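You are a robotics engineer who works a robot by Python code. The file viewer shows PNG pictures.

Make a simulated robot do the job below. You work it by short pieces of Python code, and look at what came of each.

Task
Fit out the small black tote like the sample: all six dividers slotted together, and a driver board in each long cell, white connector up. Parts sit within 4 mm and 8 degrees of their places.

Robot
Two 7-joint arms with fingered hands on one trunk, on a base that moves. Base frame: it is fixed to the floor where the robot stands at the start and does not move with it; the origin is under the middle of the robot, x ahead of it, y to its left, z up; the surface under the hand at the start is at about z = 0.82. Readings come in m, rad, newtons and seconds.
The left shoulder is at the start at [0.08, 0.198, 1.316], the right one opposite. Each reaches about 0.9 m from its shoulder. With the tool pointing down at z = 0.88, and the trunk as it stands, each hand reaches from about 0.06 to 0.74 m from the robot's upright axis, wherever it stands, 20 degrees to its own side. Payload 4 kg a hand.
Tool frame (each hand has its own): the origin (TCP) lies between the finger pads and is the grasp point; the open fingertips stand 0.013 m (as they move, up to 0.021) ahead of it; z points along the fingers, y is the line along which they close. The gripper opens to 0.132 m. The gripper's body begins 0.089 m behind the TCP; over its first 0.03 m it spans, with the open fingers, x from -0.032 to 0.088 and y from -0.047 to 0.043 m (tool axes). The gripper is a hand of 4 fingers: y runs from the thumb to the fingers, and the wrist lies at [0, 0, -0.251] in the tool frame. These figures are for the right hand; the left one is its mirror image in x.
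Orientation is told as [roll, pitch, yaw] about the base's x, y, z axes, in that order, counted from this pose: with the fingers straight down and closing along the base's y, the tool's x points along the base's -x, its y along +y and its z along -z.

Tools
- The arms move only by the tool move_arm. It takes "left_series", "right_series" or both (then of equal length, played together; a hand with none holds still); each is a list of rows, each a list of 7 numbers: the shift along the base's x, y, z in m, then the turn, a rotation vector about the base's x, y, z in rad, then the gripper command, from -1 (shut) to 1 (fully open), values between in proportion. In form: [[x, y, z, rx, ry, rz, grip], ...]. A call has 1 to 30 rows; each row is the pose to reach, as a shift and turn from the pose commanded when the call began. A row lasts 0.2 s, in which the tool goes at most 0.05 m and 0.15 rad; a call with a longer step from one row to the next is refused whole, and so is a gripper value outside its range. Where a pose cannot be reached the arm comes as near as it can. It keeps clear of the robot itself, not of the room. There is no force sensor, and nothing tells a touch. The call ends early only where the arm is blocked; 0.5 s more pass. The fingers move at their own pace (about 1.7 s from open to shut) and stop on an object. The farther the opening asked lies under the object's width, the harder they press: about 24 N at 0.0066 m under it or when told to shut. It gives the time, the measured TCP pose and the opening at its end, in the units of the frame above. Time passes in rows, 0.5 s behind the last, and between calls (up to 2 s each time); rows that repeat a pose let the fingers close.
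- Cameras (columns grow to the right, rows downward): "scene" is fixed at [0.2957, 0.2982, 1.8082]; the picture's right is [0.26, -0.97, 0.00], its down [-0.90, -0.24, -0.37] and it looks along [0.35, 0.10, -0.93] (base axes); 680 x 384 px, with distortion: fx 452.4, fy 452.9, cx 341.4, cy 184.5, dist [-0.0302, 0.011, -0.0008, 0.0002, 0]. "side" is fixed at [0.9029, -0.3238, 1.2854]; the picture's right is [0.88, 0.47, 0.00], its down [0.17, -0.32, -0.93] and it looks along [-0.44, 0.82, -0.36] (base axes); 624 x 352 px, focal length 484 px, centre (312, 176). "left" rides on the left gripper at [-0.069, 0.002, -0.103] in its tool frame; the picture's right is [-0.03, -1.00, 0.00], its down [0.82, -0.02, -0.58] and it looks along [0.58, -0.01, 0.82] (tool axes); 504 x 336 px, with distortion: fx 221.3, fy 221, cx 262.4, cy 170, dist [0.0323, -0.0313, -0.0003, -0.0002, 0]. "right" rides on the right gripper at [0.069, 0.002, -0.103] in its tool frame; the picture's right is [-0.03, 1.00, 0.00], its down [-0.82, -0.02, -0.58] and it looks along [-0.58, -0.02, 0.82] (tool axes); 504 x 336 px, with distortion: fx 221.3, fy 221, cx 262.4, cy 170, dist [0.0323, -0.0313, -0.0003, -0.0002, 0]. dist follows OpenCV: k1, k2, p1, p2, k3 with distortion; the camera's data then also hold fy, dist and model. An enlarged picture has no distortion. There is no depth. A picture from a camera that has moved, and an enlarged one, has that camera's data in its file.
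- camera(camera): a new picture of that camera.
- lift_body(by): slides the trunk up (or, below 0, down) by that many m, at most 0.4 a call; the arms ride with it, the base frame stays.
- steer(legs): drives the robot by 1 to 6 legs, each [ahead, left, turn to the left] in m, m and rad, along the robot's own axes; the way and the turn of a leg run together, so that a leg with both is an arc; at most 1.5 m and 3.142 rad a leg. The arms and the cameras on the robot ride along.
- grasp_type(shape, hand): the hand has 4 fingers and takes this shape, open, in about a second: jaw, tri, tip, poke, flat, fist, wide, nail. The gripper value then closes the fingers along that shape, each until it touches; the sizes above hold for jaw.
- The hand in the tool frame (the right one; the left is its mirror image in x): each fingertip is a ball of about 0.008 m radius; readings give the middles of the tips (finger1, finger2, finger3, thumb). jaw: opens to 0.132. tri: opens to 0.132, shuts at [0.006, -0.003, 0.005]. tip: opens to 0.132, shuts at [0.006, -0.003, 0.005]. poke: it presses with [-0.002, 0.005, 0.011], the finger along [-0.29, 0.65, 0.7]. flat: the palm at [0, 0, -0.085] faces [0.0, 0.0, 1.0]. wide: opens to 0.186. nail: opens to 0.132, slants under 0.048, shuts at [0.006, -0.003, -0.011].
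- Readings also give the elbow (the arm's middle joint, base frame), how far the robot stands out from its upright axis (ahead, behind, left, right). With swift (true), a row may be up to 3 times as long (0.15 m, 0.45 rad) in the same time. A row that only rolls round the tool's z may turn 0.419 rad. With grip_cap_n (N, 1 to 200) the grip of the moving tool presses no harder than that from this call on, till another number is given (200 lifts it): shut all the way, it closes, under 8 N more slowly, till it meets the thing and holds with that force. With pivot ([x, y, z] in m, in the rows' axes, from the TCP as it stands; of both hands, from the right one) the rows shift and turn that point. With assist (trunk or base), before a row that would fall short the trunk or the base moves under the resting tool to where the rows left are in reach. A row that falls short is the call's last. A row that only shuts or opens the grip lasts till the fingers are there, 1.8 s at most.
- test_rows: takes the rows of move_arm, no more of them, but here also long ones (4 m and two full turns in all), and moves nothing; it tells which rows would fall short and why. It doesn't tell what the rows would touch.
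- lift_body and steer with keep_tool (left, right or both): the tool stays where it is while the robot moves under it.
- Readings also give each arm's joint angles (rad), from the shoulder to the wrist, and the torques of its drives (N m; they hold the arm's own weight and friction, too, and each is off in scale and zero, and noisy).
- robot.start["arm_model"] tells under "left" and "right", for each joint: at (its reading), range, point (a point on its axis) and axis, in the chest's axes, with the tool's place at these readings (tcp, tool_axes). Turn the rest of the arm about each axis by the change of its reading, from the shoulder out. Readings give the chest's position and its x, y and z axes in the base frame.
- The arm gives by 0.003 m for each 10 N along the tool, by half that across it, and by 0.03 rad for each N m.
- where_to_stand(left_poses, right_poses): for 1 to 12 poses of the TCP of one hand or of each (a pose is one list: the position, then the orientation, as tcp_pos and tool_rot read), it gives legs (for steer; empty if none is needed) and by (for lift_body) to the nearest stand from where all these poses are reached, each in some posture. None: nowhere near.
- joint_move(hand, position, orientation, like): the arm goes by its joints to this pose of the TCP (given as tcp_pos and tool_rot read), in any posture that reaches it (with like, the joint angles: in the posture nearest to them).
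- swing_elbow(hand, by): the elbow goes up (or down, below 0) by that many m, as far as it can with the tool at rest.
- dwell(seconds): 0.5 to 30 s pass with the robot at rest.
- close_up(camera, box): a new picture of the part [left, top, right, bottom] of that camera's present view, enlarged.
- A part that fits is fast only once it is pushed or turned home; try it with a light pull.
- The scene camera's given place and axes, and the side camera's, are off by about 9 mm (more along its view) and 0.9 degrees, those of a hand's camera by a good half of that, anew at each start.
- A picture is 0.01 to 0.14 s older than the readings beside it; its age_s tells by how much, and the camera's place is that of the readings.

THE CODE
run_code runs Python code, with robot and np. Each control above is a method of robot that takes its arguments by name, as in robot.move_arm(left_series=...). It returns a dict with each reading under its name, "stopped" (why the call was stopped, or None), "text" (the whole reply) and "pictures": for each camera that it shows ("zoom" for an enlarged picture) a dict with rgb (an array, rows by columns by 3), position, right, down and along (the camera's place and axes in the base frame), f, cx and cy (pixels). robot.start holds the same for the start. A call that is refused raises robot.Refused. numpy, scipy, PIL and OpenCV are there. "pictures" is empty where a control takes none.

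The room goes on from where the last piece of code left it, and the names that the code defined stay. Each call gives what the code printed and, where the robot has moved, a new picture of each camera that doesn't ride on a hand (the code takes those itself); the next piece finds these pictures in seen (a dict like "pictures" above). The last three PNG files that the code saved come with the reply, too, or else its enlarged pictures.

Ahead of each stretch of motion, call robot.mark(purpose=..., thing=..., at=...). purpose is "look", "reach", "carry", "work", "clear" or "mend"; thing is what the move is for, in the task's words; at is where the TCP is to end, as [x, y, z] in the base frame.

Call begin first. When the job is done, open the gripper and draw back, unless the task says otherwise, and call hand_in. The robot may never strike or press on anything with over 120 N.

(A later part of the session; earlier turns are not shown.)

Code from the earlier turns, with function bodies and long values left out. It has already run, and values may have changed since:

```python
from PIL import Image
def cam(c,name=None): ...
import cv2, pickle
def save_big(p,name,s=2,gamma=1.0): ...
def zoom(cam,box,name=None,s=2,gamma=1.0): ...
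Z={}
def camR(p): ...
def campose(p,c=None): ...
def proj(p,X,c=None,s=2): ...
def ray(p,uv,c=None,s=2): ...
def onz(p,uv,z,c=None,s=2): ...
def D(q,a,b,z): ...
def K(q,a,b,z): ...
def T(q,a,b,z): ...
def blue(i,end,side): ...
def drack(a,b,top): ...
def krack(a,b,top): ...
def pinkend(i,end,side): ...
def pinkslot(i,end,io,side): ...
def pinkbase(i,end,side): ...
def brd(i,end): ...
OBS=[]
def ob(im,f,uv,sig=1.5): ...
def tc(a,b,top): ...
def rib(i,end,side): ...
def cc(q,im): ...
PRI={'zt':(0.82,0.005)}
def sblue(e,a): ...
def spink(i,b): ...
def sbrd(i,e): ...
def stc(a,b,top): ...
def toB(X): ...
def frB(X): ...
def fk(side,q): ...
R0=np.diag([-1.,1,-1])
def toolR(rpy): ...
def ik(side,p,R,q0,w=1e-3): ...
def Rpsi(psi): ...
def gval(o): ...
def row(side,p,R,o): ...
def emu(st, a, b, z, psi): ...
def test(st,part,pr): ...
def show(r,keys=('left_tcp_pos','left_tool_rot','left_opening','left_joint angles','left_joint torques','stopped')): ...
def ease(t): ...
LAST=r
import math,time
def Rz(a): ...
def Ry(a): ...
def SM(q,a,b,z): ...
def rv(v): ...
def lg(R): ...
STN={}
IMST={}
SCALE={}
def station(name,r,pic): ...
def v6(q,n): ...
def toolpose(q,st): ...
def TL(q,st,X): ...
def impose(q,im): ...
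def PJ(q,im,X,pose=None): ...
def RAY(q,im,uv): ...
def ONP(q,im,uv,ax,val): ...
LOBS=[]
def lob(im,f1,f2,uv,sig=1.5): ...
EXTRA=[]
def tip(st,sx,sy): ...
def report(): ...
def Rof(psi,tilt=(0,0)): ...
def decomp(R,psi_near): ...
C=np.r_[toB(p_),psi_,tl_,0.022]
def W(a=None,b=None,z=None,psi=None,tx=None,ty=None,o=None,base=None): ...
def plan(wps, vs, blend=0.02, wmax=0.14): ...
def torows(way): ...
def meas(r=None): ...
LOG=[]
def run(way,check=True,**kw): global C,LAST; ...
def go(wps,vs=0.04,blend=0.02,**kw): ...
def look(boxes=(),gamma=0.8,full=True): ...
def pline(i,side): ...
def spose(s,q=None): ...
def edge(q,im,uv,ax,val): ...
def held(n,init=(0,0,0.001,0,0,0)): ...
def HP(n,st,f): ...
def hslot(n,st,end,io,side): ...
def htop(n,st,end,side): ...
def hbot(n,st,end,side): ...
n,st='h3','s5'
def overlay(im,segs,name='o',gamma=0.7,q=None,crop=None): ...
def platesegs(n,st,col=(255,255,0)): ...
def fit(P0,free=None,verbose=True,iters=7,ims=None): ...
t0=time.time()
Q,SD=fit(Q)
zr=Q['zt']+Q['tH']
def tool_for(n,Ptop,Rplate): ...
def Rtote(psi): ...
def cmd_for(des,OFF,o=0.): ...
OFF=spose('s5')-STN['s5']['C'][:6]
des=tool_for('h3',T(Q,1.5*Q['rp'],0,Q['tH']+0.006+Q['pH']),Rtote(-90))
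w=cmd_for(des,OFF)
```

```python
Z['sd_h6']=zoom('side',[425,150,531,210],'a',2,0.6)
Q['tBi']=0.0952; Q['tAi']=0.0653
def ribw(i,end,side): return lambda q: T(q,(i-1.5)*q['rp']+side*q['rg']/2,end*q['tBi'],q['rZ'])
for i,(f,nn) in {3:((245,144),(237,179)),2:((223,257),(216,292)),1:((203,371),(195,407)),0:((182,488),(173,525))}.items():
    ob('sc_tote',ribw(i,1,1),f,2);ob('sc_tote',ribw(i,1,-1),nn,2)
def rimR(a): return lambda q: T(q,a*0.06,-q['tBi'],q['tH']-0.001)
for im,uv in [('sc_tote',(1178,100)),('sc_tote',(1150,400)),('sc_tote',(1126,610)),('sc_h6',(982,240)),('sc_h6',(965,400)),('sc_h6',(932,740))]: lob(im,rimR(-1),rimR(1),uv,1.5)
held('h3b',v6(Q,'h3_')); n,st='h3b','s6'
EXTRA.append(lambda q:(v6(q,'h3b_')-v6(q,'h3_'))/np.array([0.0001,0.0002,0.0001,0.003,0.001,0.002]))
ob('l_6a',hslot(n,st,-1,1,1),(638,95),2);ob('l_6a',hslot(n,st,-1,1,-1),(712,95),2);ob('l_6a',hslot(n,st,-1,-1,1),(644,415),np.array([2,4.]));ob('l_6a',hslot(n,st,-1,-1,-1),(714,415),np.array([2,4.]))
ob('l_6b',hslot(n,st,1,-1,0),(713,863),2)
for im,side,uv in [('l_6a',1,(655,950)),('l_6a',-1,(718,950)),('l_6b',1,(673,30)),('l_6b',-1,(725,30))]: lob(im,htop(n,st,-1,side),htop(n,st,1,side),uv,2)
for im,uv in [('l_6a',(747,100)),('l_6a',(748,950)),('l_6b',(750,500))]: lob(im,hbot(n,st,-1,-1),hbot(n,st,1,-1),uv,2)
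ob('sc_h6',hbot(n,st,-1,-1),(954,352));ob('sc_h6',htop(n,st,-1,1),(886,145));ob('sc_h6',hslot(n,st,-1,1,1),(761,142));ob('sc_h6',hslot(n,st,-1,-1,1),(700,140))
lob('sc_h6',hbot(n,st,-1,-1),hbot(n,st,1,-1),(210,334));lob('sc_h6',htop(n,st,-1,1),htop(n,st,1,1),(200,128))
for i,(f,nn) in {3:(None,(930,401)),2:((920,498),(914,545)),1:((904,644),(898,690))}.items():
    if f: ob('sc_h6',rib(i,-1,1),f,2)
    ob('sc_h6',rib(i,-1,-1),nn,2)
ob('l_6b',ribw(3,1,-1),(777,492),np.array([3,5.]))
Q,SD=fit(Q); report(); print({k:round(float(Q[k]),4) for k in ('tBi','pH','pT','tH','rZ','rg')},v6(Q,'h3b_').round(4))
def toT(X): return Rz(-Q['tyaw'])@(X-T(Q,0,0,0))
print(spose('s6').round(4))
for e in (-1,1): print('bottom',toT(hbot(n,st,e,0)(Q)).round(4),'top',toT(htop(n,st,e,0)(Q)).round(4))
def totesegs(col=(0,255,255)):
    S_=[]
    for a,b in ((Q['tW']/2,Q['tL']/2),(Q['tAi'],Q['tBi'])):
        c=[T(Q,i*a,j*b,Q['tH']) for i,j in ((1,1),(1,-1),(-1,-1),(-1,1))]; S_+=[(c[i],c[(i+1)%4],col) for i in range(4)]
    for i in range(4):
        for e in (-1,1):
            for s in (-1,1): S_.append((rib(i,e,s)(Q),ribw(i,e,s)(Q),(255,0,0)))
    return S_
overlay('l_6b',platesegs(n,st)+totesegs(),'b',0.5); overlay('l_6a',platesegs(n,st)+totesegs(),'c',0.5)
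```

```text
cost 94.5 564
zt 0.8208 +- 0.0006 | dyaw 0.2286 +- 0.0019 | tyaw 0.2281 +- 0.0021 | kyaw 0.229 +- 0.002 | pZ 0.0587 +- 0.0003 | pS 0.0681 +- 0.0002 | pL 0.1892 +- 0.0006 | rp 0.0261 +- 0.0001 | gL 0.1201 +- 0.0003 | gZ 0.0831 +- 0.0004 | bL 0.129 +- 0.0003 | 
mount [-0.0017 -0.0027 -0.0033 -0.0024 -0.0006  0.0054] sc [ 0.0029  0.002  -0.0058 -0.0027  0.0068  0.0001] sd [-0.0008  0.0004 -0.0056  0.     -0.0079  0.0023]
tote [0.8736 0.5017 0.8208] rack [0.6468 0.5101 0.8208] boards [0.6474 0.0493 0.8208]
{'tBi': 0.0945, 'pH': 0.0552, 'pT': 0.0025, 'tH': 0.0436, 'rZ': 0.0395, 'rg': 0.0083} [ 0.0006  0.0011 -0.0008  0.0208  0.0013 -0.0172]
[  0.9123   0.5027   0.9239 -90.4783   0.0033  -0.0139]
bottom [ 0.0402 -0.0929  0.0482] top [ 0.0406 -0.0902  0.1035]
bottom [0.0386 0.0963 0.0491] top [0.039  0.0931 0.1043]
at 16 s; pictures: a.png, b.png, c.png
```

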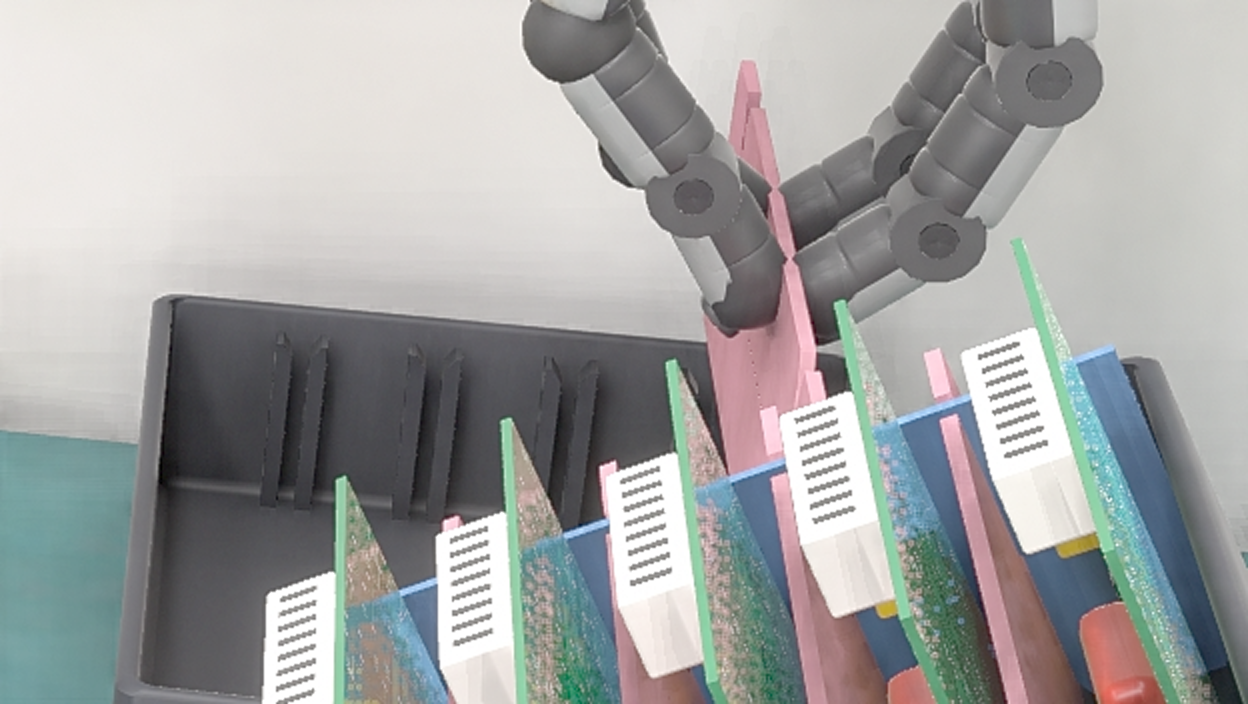

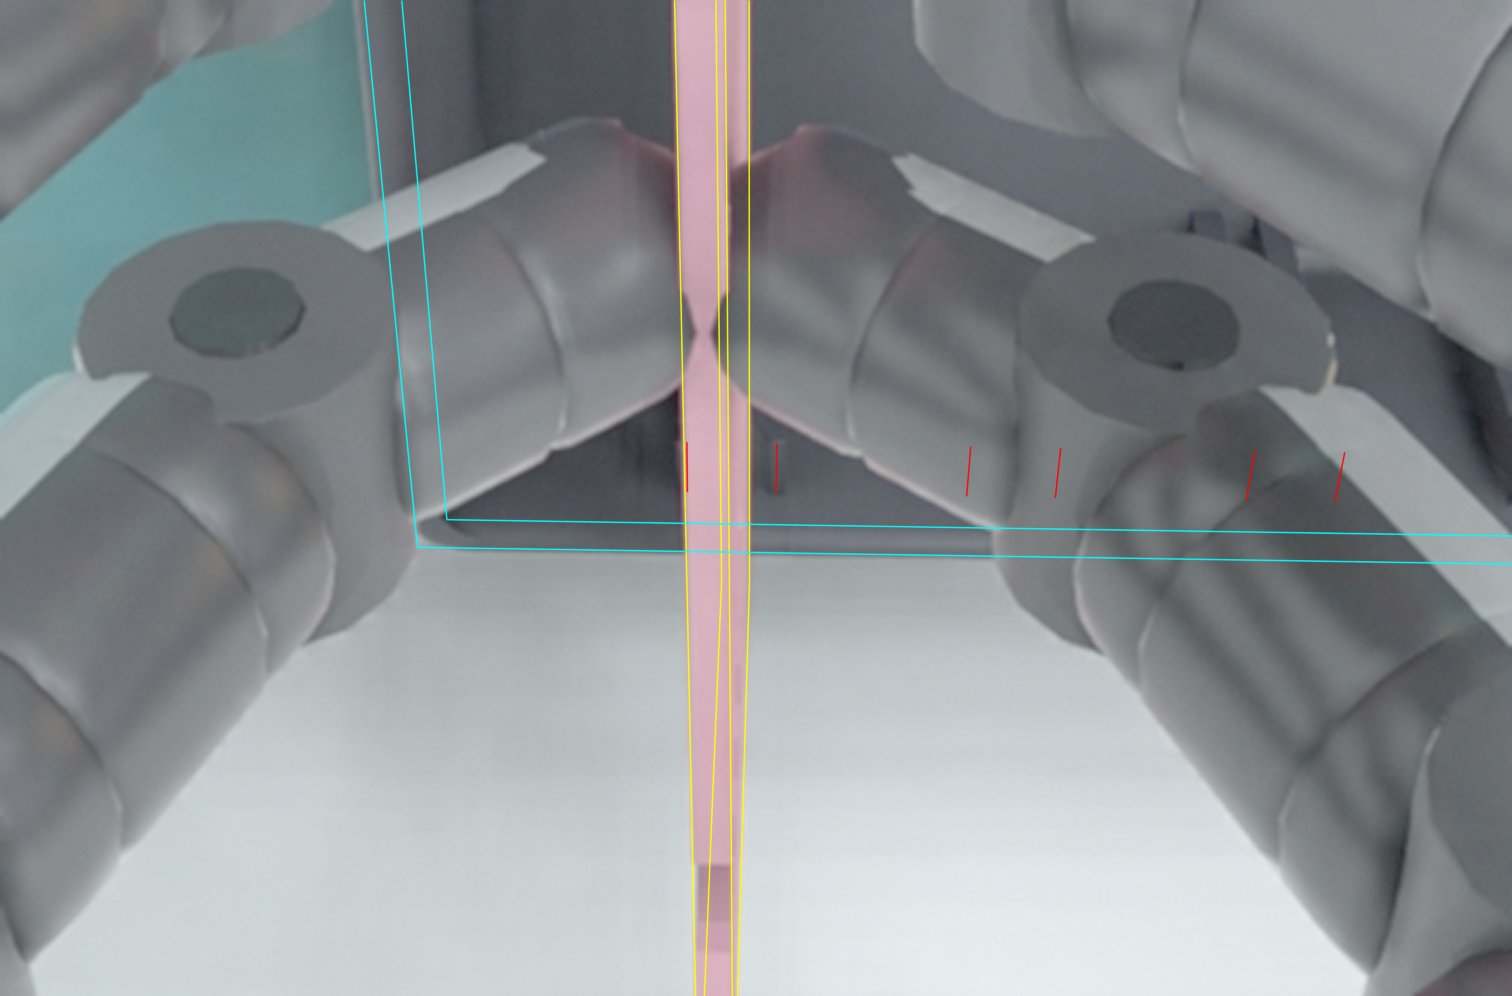

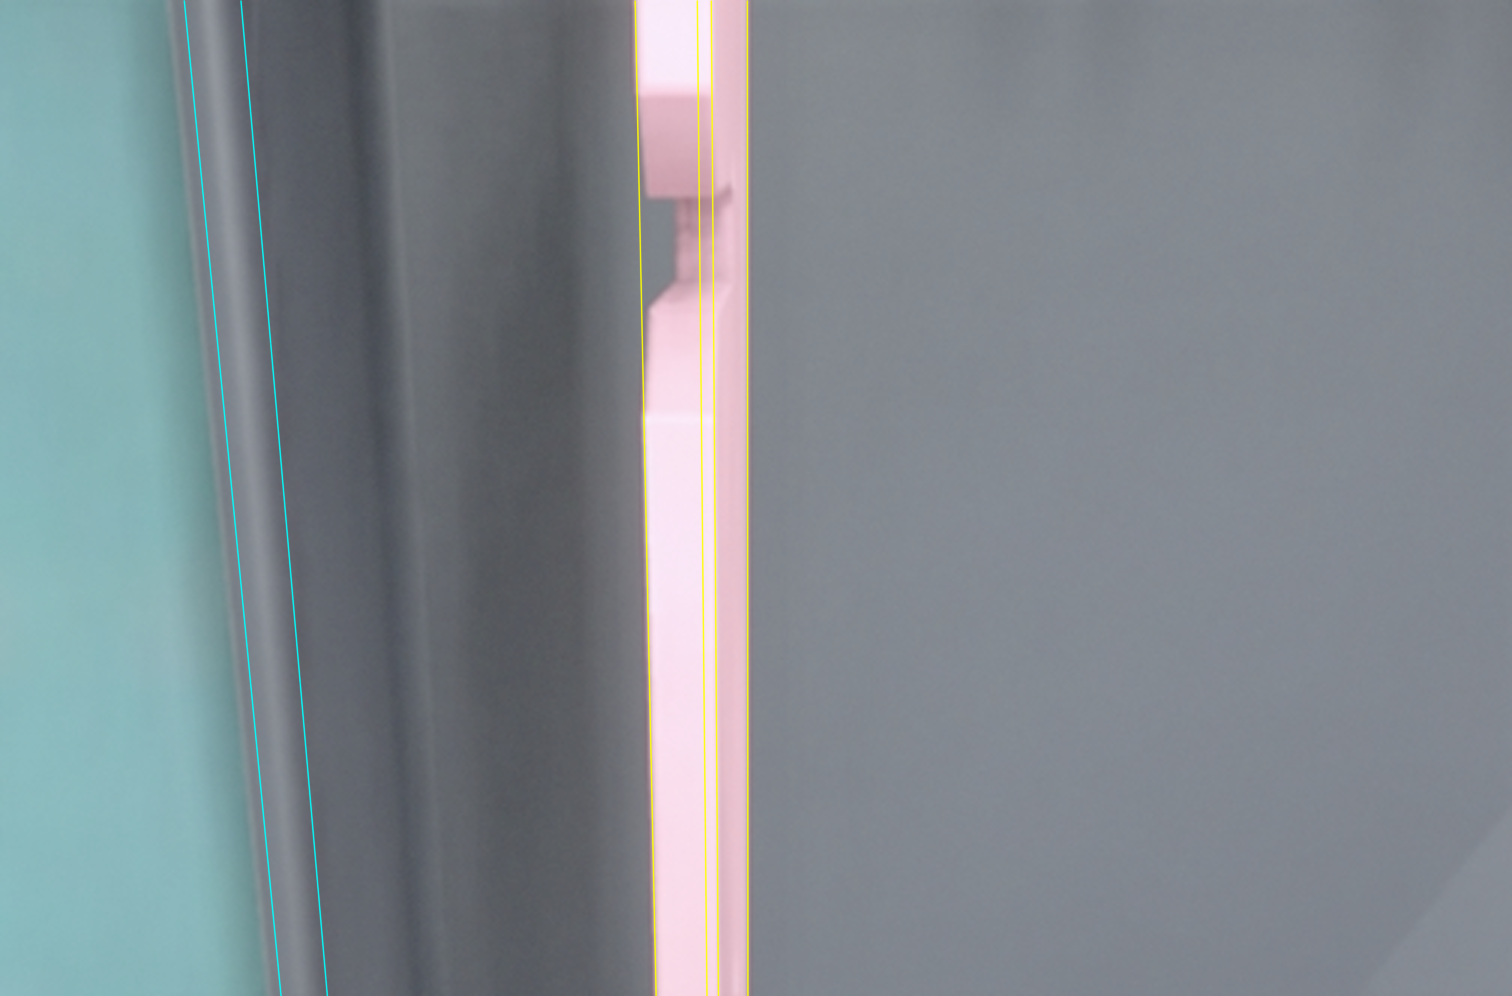

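```python
ob('sd_h6',htop(n,st,1,0),(748,61),2);ob('sd_h6',hslot(n,st,1,-1,0),(758,108),2);ob('sd_h6',hslot(n,st,-1,1,0),(813,372),2)
lob('sd_h6',hbot(n,st,-1,-1),hbot(n,st,1,-1),(729,470),2)
Q,SD=fit(Q)
tb=toB(T(Q,0,0,0))
for uv in [(330,57),(640,86),(900,111)]: print('rim top',(ONP(Q,'sd_tote',uv,1,tb[1]+0.097)-tb).round(4))
for e in (-1,1): print('bottom',toT(hbot(n,st,e,0)(Q)).round(4),'top',toT(htop(n,st,e,0)(Q)).round(4))
OFF=spose('s6')-STN['s6']['C'][:6]; print(OFF.round(4))
des=tool_for('h3b',T(Q,1.5*Q['rp'],0,0.0468+Q['pH']),Rtote(-90)); print(des.round(4))
go([cmd_for(des,OFF)],0.01)
look([(196,0,328,88),(196,160,328,248)],full=False,gamma=0.5)
Z['sc_h7']=zoom('scene',[205,85,295,135],'c',2,0.55)
```

```text
cost 95.9 571
rim top [-0.0613  0.097   0.0447]
rim top [0.0033 0.097  0.0444]
rim top [0.0562 0.097  0.0441]
bottom [ 0.04   -0.093   0.0487] top [ 0.0403 -0.0903  0.104 ]
bottom [0.0384 0.0964 0.0498] top [0.0388 0.0931 0.1051]
[-0.0006  0.0003  0.0009  0.2155  0.0054  0.0033]
[  0.9118   0.5012   0.9219 -90.9677  -0.0027  -0.0202]
t 16.4 rows 1 cmd [  0.9124   0.501    0.921  -91.1833  -0.0081  -0.0235   0.    ] meas-cmd [0.0004 0.     0.0003 0.046  0.0027 0.0016 0.0002] open 0.0002
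s7 pose [0.9123 0.5003 0.9214] -91.05 [-0.0054 -0.0231]
at 16 s; pictures: scene, side, a.png, b.png, c.png
```

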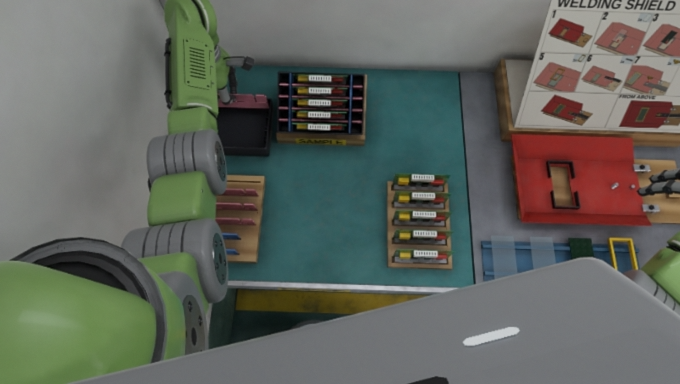

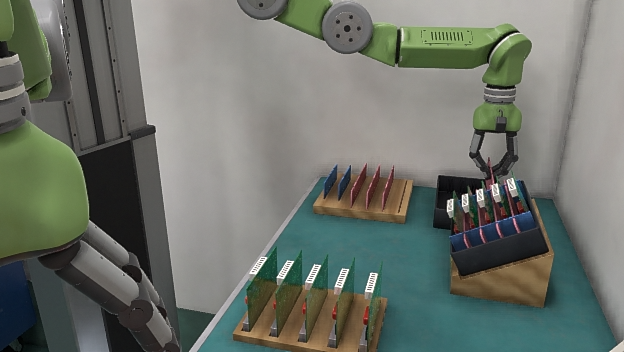

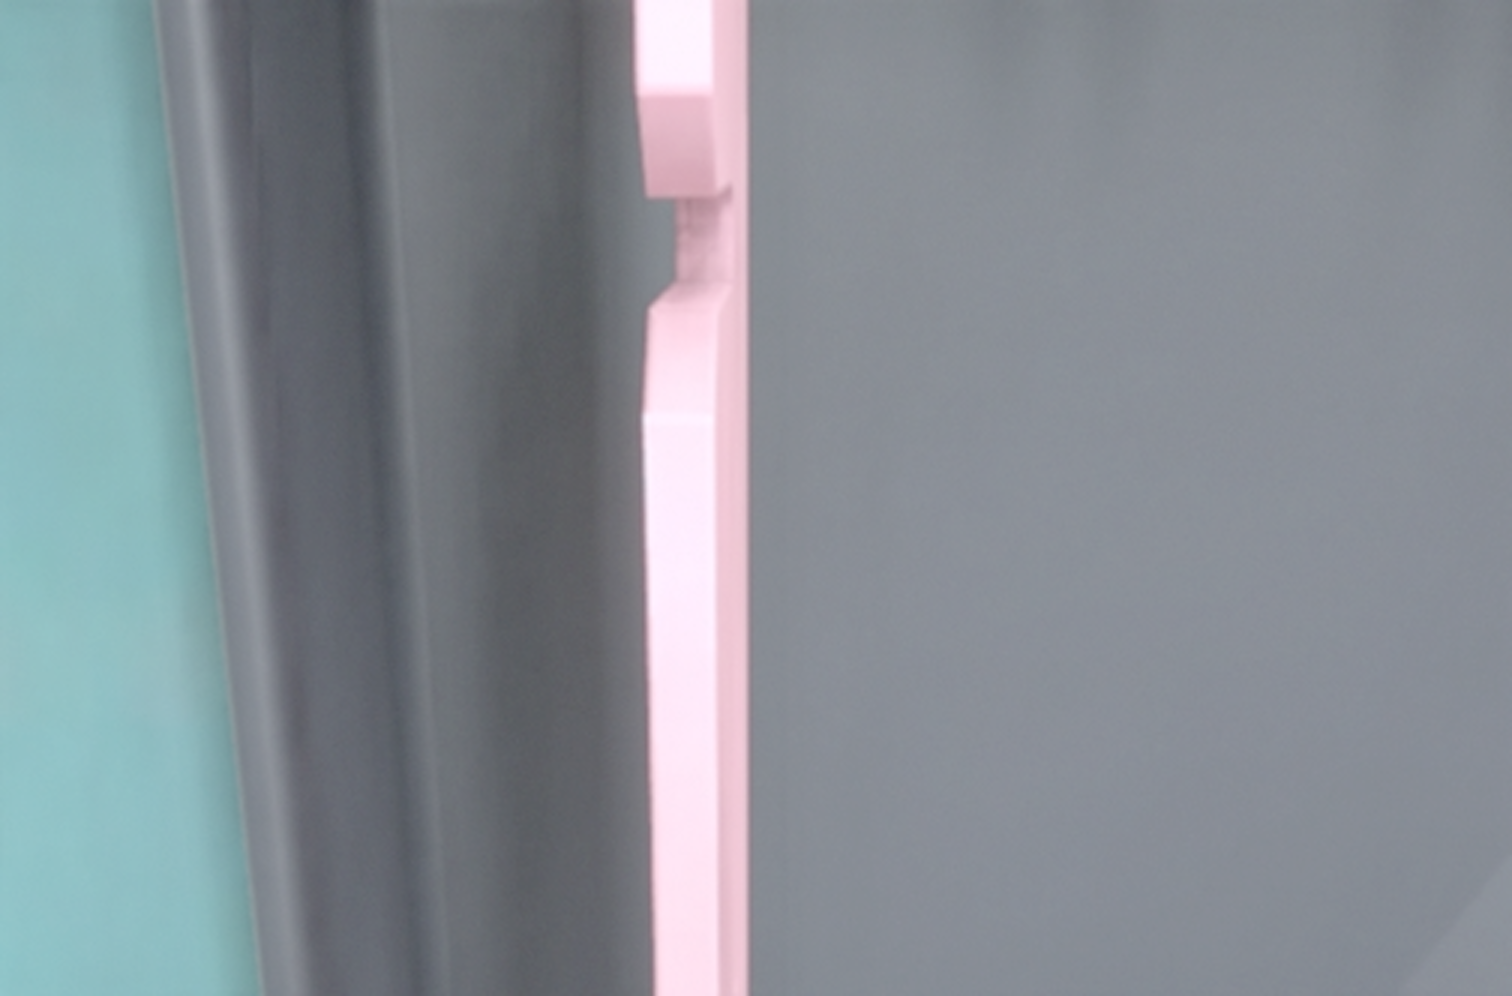

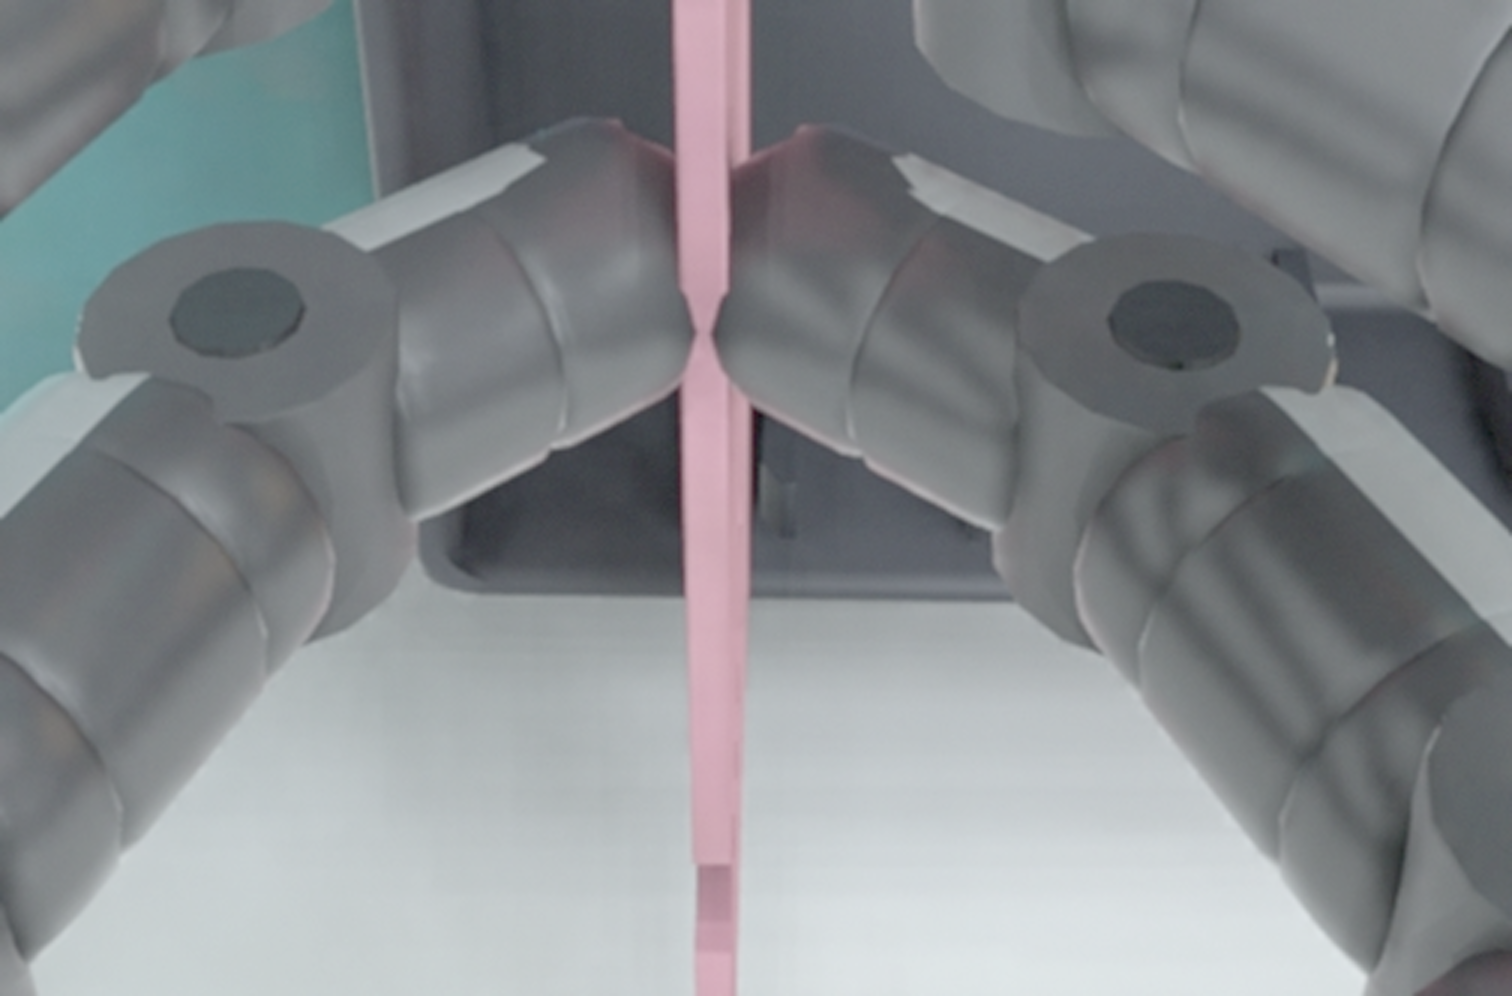

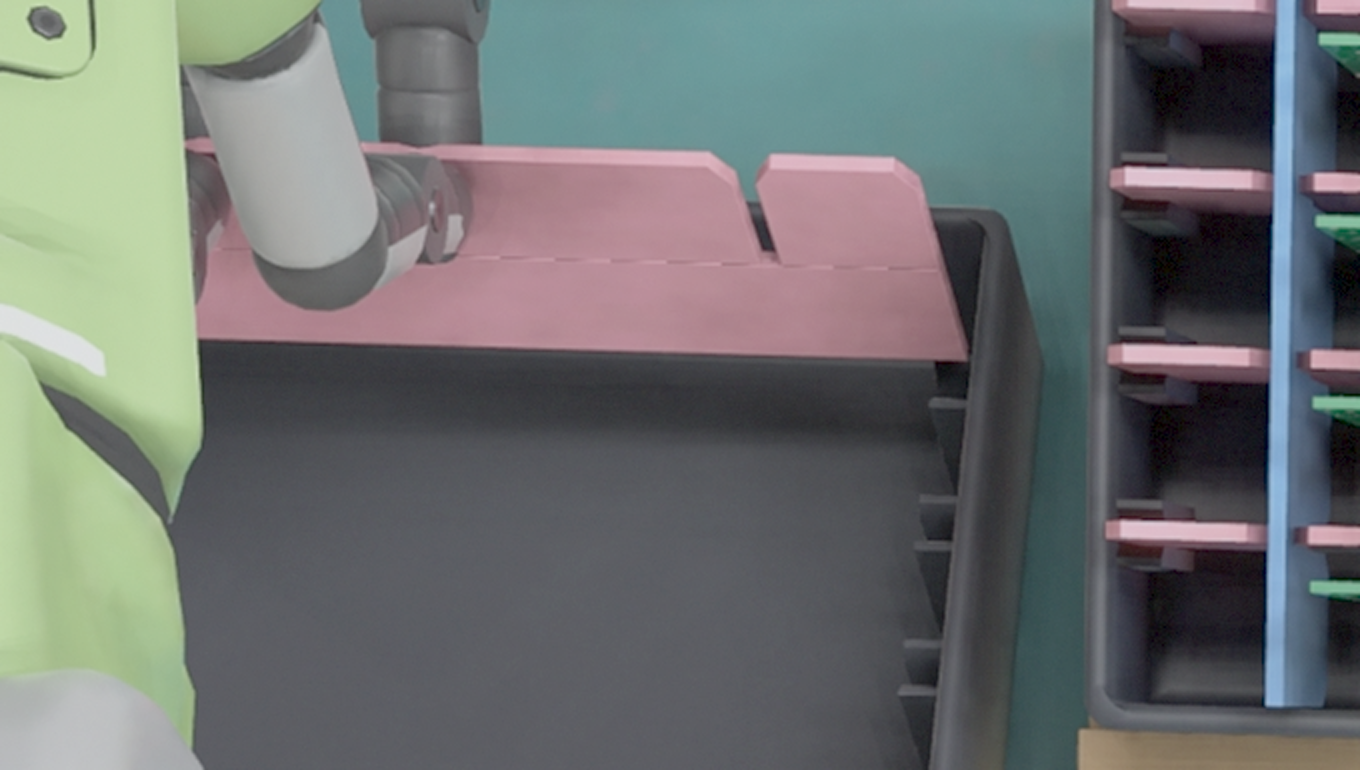

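```python
st='s7'; n='h3b'
ob('sc_h7',hbot(n,st,-1,-1),(967,362));ob('sc_h7',htop(n,st,-1,1),(895,157));ob('sc_h7',hslot(n,st,-1,1,1),(770,154));ob('sc_h7',hslot(n,st,-1,-1,1),(710,151))
lob('sc_h7',hbot(n,st,-1,-1),hbot(n,st,1,-1),(205,339));lob('sc_h7',htop(n,st,-1,1),htop(n,st,1,1),(195,139))
ob('l_7b',ribw(3,1,-1),(783,536),np.array([3,5.]))
Q['tBo']=0.0985;Q['tAo']=0.069
def rimLo(a): return lambda q: T(q,a*0.06,q['tBo'],0.0436)
def rimFo(b): return lambda q: T(q,q['tAo'],b*0.09,0.0436)
for im,uv in [('l_6b',(520,550)),('l_6b',(950,556)),('l_7b',(520,594)),('l_7b',(950,601))]: lob(im,rimLo(-1),rimLo(1),uv,2)
for im,uv in [('l_6a',(172,20)),('l_6a',(266,980)),('l_6b',(366,100)),('l_7a',(157,20)),('l_7a',(261,980)),('l_7b',(367,100))]: lob(im,rimFo(-1),rimFo(1),uv,2)
Q,SD=fit(Q); report(); print({k:round(float(Q[k]),4) for k in ('tBi','tBo','tAo','pH','pT','tH','rZ','rg','rB')},v6(Q,'h3b_').round(4))
for s in ('s6','s7'):
    print(spose(s).round(4),(spose(s)-STN[s]['C'][:6]).round(4))
    for e in (-1,1): print('bottom',toT(hbot(n,s,e,0)(Q)).round(4),'top',toT(htop(n,s,e,0)(Q)).round(4))
Z['sc_h7z']=zoom('scene',[255,98,285,116],'a',2,0.5)
Z['l_7c']=zoom('left',[235,190,295,230],'b',3,0.45); IMST['l_7c']='s7'; SCALE['l_7c']=3
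overlay('l_7c',platesegs(n,st)+totesegs(),'c',0.45)
```

```text
cost 99.3 593
zt 0.8206 +- 0.0006 | dyaw 0.228 +- 0.0018 | tyaw 0.2276 +- 0.0019 | kyaw 0.2284 +- 0.0019 | pZ 0.0587 +- 0.0003 | pS 0.0681 +- 0.0001 | pL 0.1893 +- 0.0005 | rp 0.0261 +- 0.0001 | gL 0.1202 +- 0.0003 | gZ 0.0831 +- 0.0004 | bL 0.1291 +- 0.0003 | 
mount [-0.0017 -0.0028 -0.0035 -0.0019 -0.001   0.0057] sc [ 0.0031  0.0021 -0.0061 -0.0026  0.0068  0.0007] sd [-0.0013  0.0006 -0.0061  0.     -0.0074  0.0028]
tote [0.8738 0.5015 0.8206] rack [0.6469 0.51   0.8206] boards [0.6473 0.049  0.8206]
{'tBi': 0.0945, 'tBo': 0.0988, 'tAo': 0.0689, 'pH': 0.0553, 'pT': 0.0025, 'tH': 0.0436, 'rZ': 0.0395, 'rg': 0.0083, 'rB': 0.0882} [ 0.0006  0.0011 -0.0008  0.0206  0.0011 -0.0169]
[  0.9122   0.5023   0.9243 -90.5125   0.0042  -0.0144] [-0.0005 -0.      0.0009  0.1881  0.0062  0.0034]
bottom [ 0.0399 -0.093   0.0488] top [ 0.0402 -0.0904  0.1041]
bottom [0.0384 0.0963 0.0498] top [0.0387 0.093  0.1051]
[  0.912    0.5011   0.9216 -91.0115  -0.0069  -0.0226] [-0.0003  0.0001  0.0006  0.1717  0.0012  0.0009]
bottom [ 0.0393 -0.0949  0.0471] top [ 0.0392 -0.0916  0.1024]
bottom [0.0394 0.0944 0.046 ] top [0.0393 0.0918 0.1013]
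at 16 s; pictures: a.png, b.png, c.png
```

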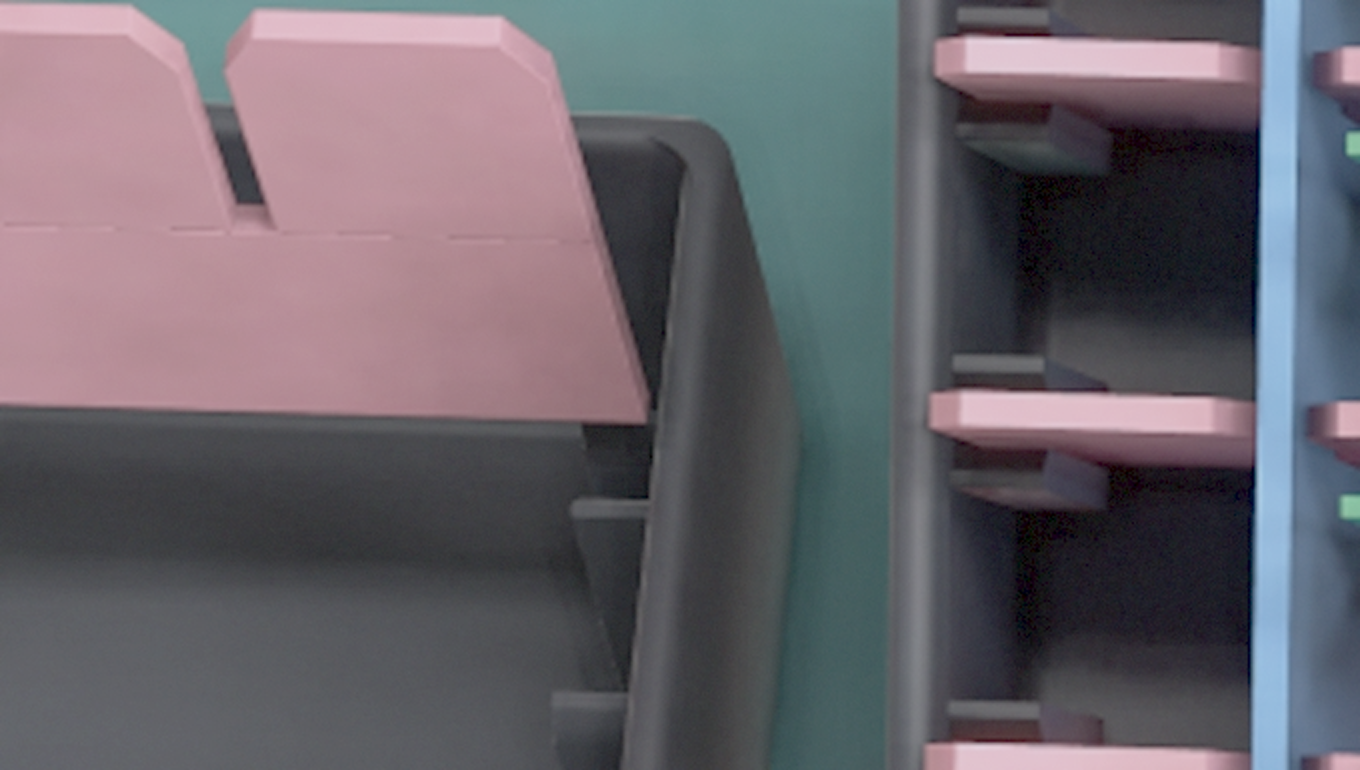

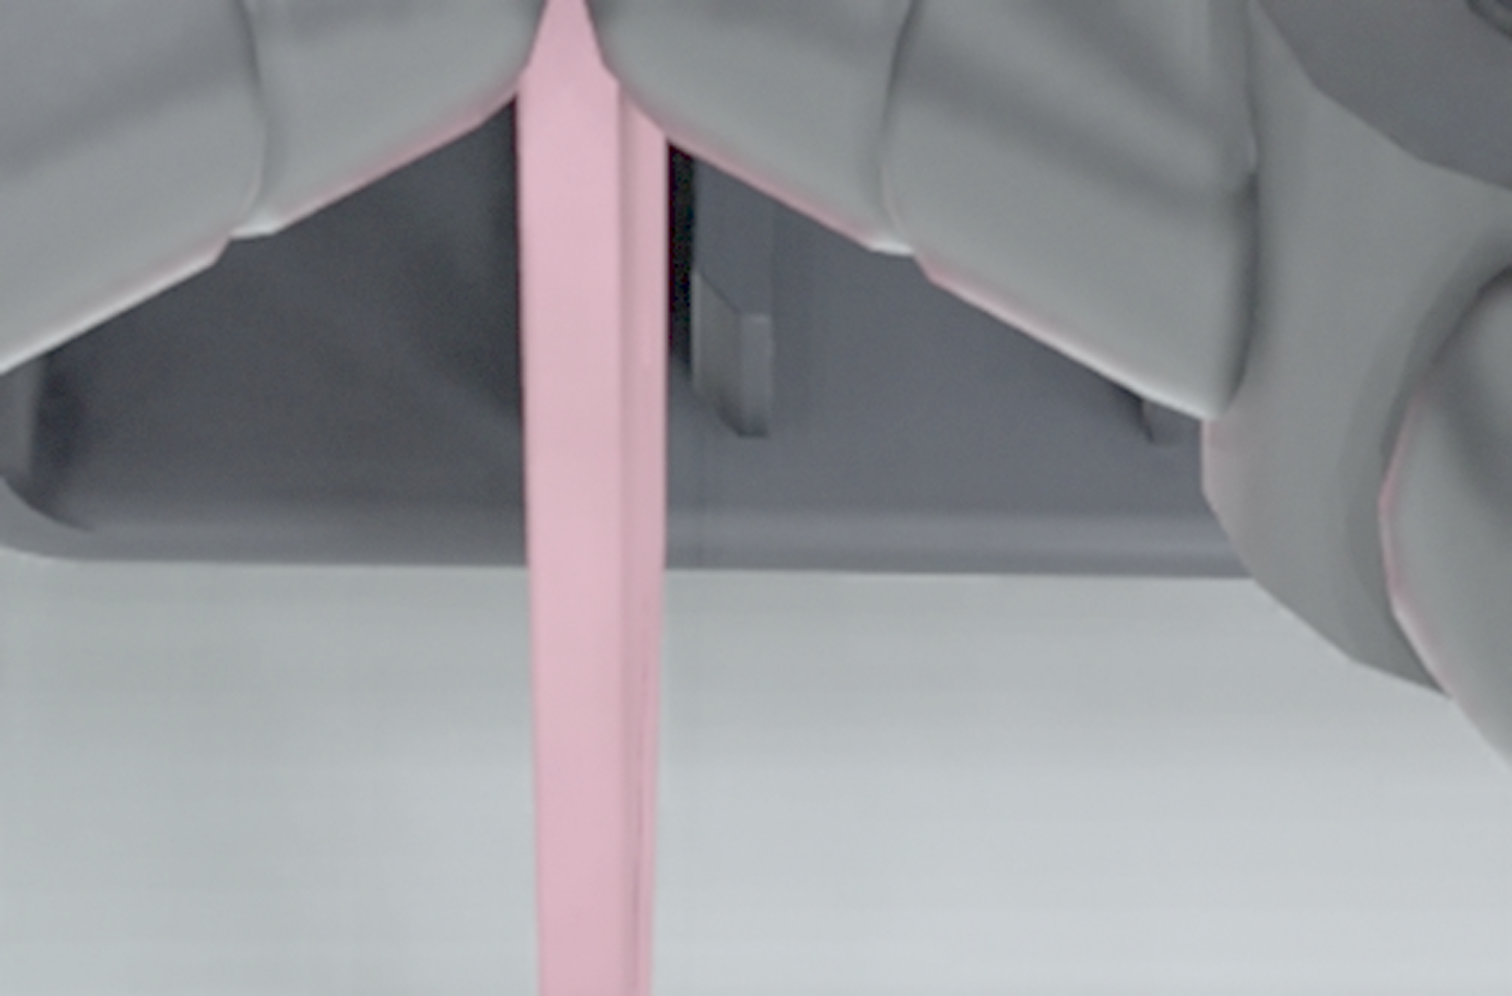

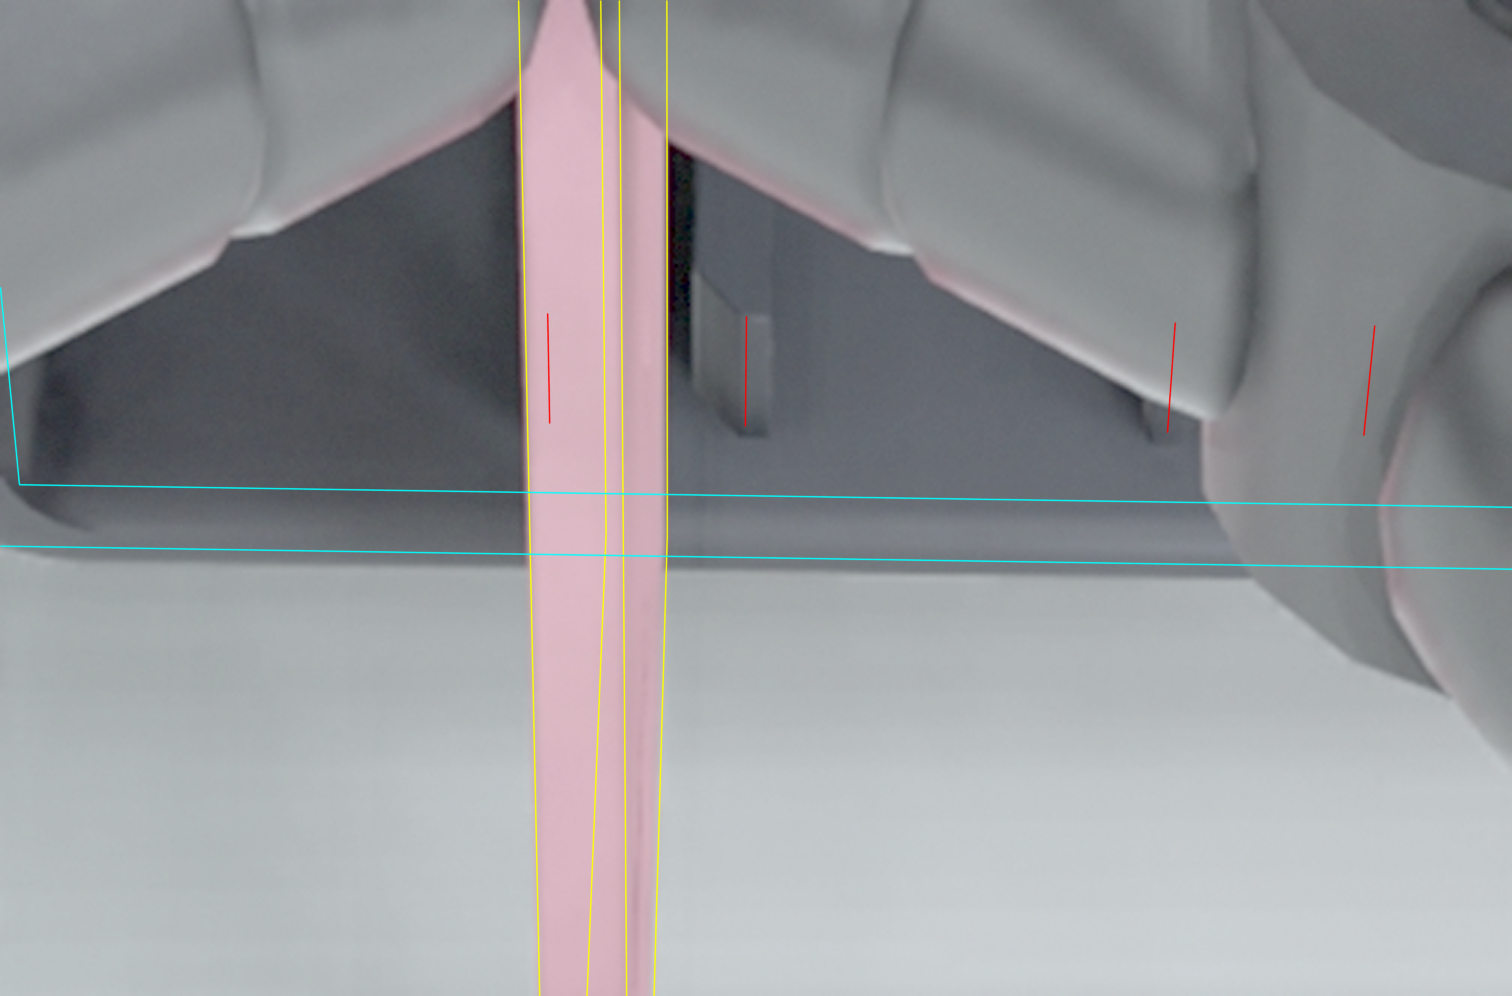

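```python
w1=W(b=C[1]+0.0004,z=C[2]-0.001,tx=C[4]+0.001)
go([w1,W(z=C[2]-0.013,base=w1)],0.004,blend=0.0005)
look([(196,0,328,88),(196,160,328,248)],full=False,gamma=0.5)
Z['sc_h8']=zoom('scene',[205,85,295,135],'c',2,0.55)
print(LAST['left_joint torques'],LOG[-2][2]['left_joint torques'])
```

```text
t 17.8 rows 5 cmd [  0.9124   0.5014   0.908  -91.1833  -0.0071  -0.0235   0.    ] meas-cmd [ 0.0002 -0.0014 -0.0005  0.046   0.0017  0.0016  0.0002] open 0.0002
s8 pose [0.9127 0.5004 0.908 ] -91.07 [-0.0052 -0.0223]
[-0.48, 17.82, 12.1, 5.52, 0.02, -0.12, 0.02] [-0.83, 17.16, 12.57, 5.82, -0.04, 0.04, 0.03]
at 18 s; pictures: scene, side, a.png, b.png, c.png
```

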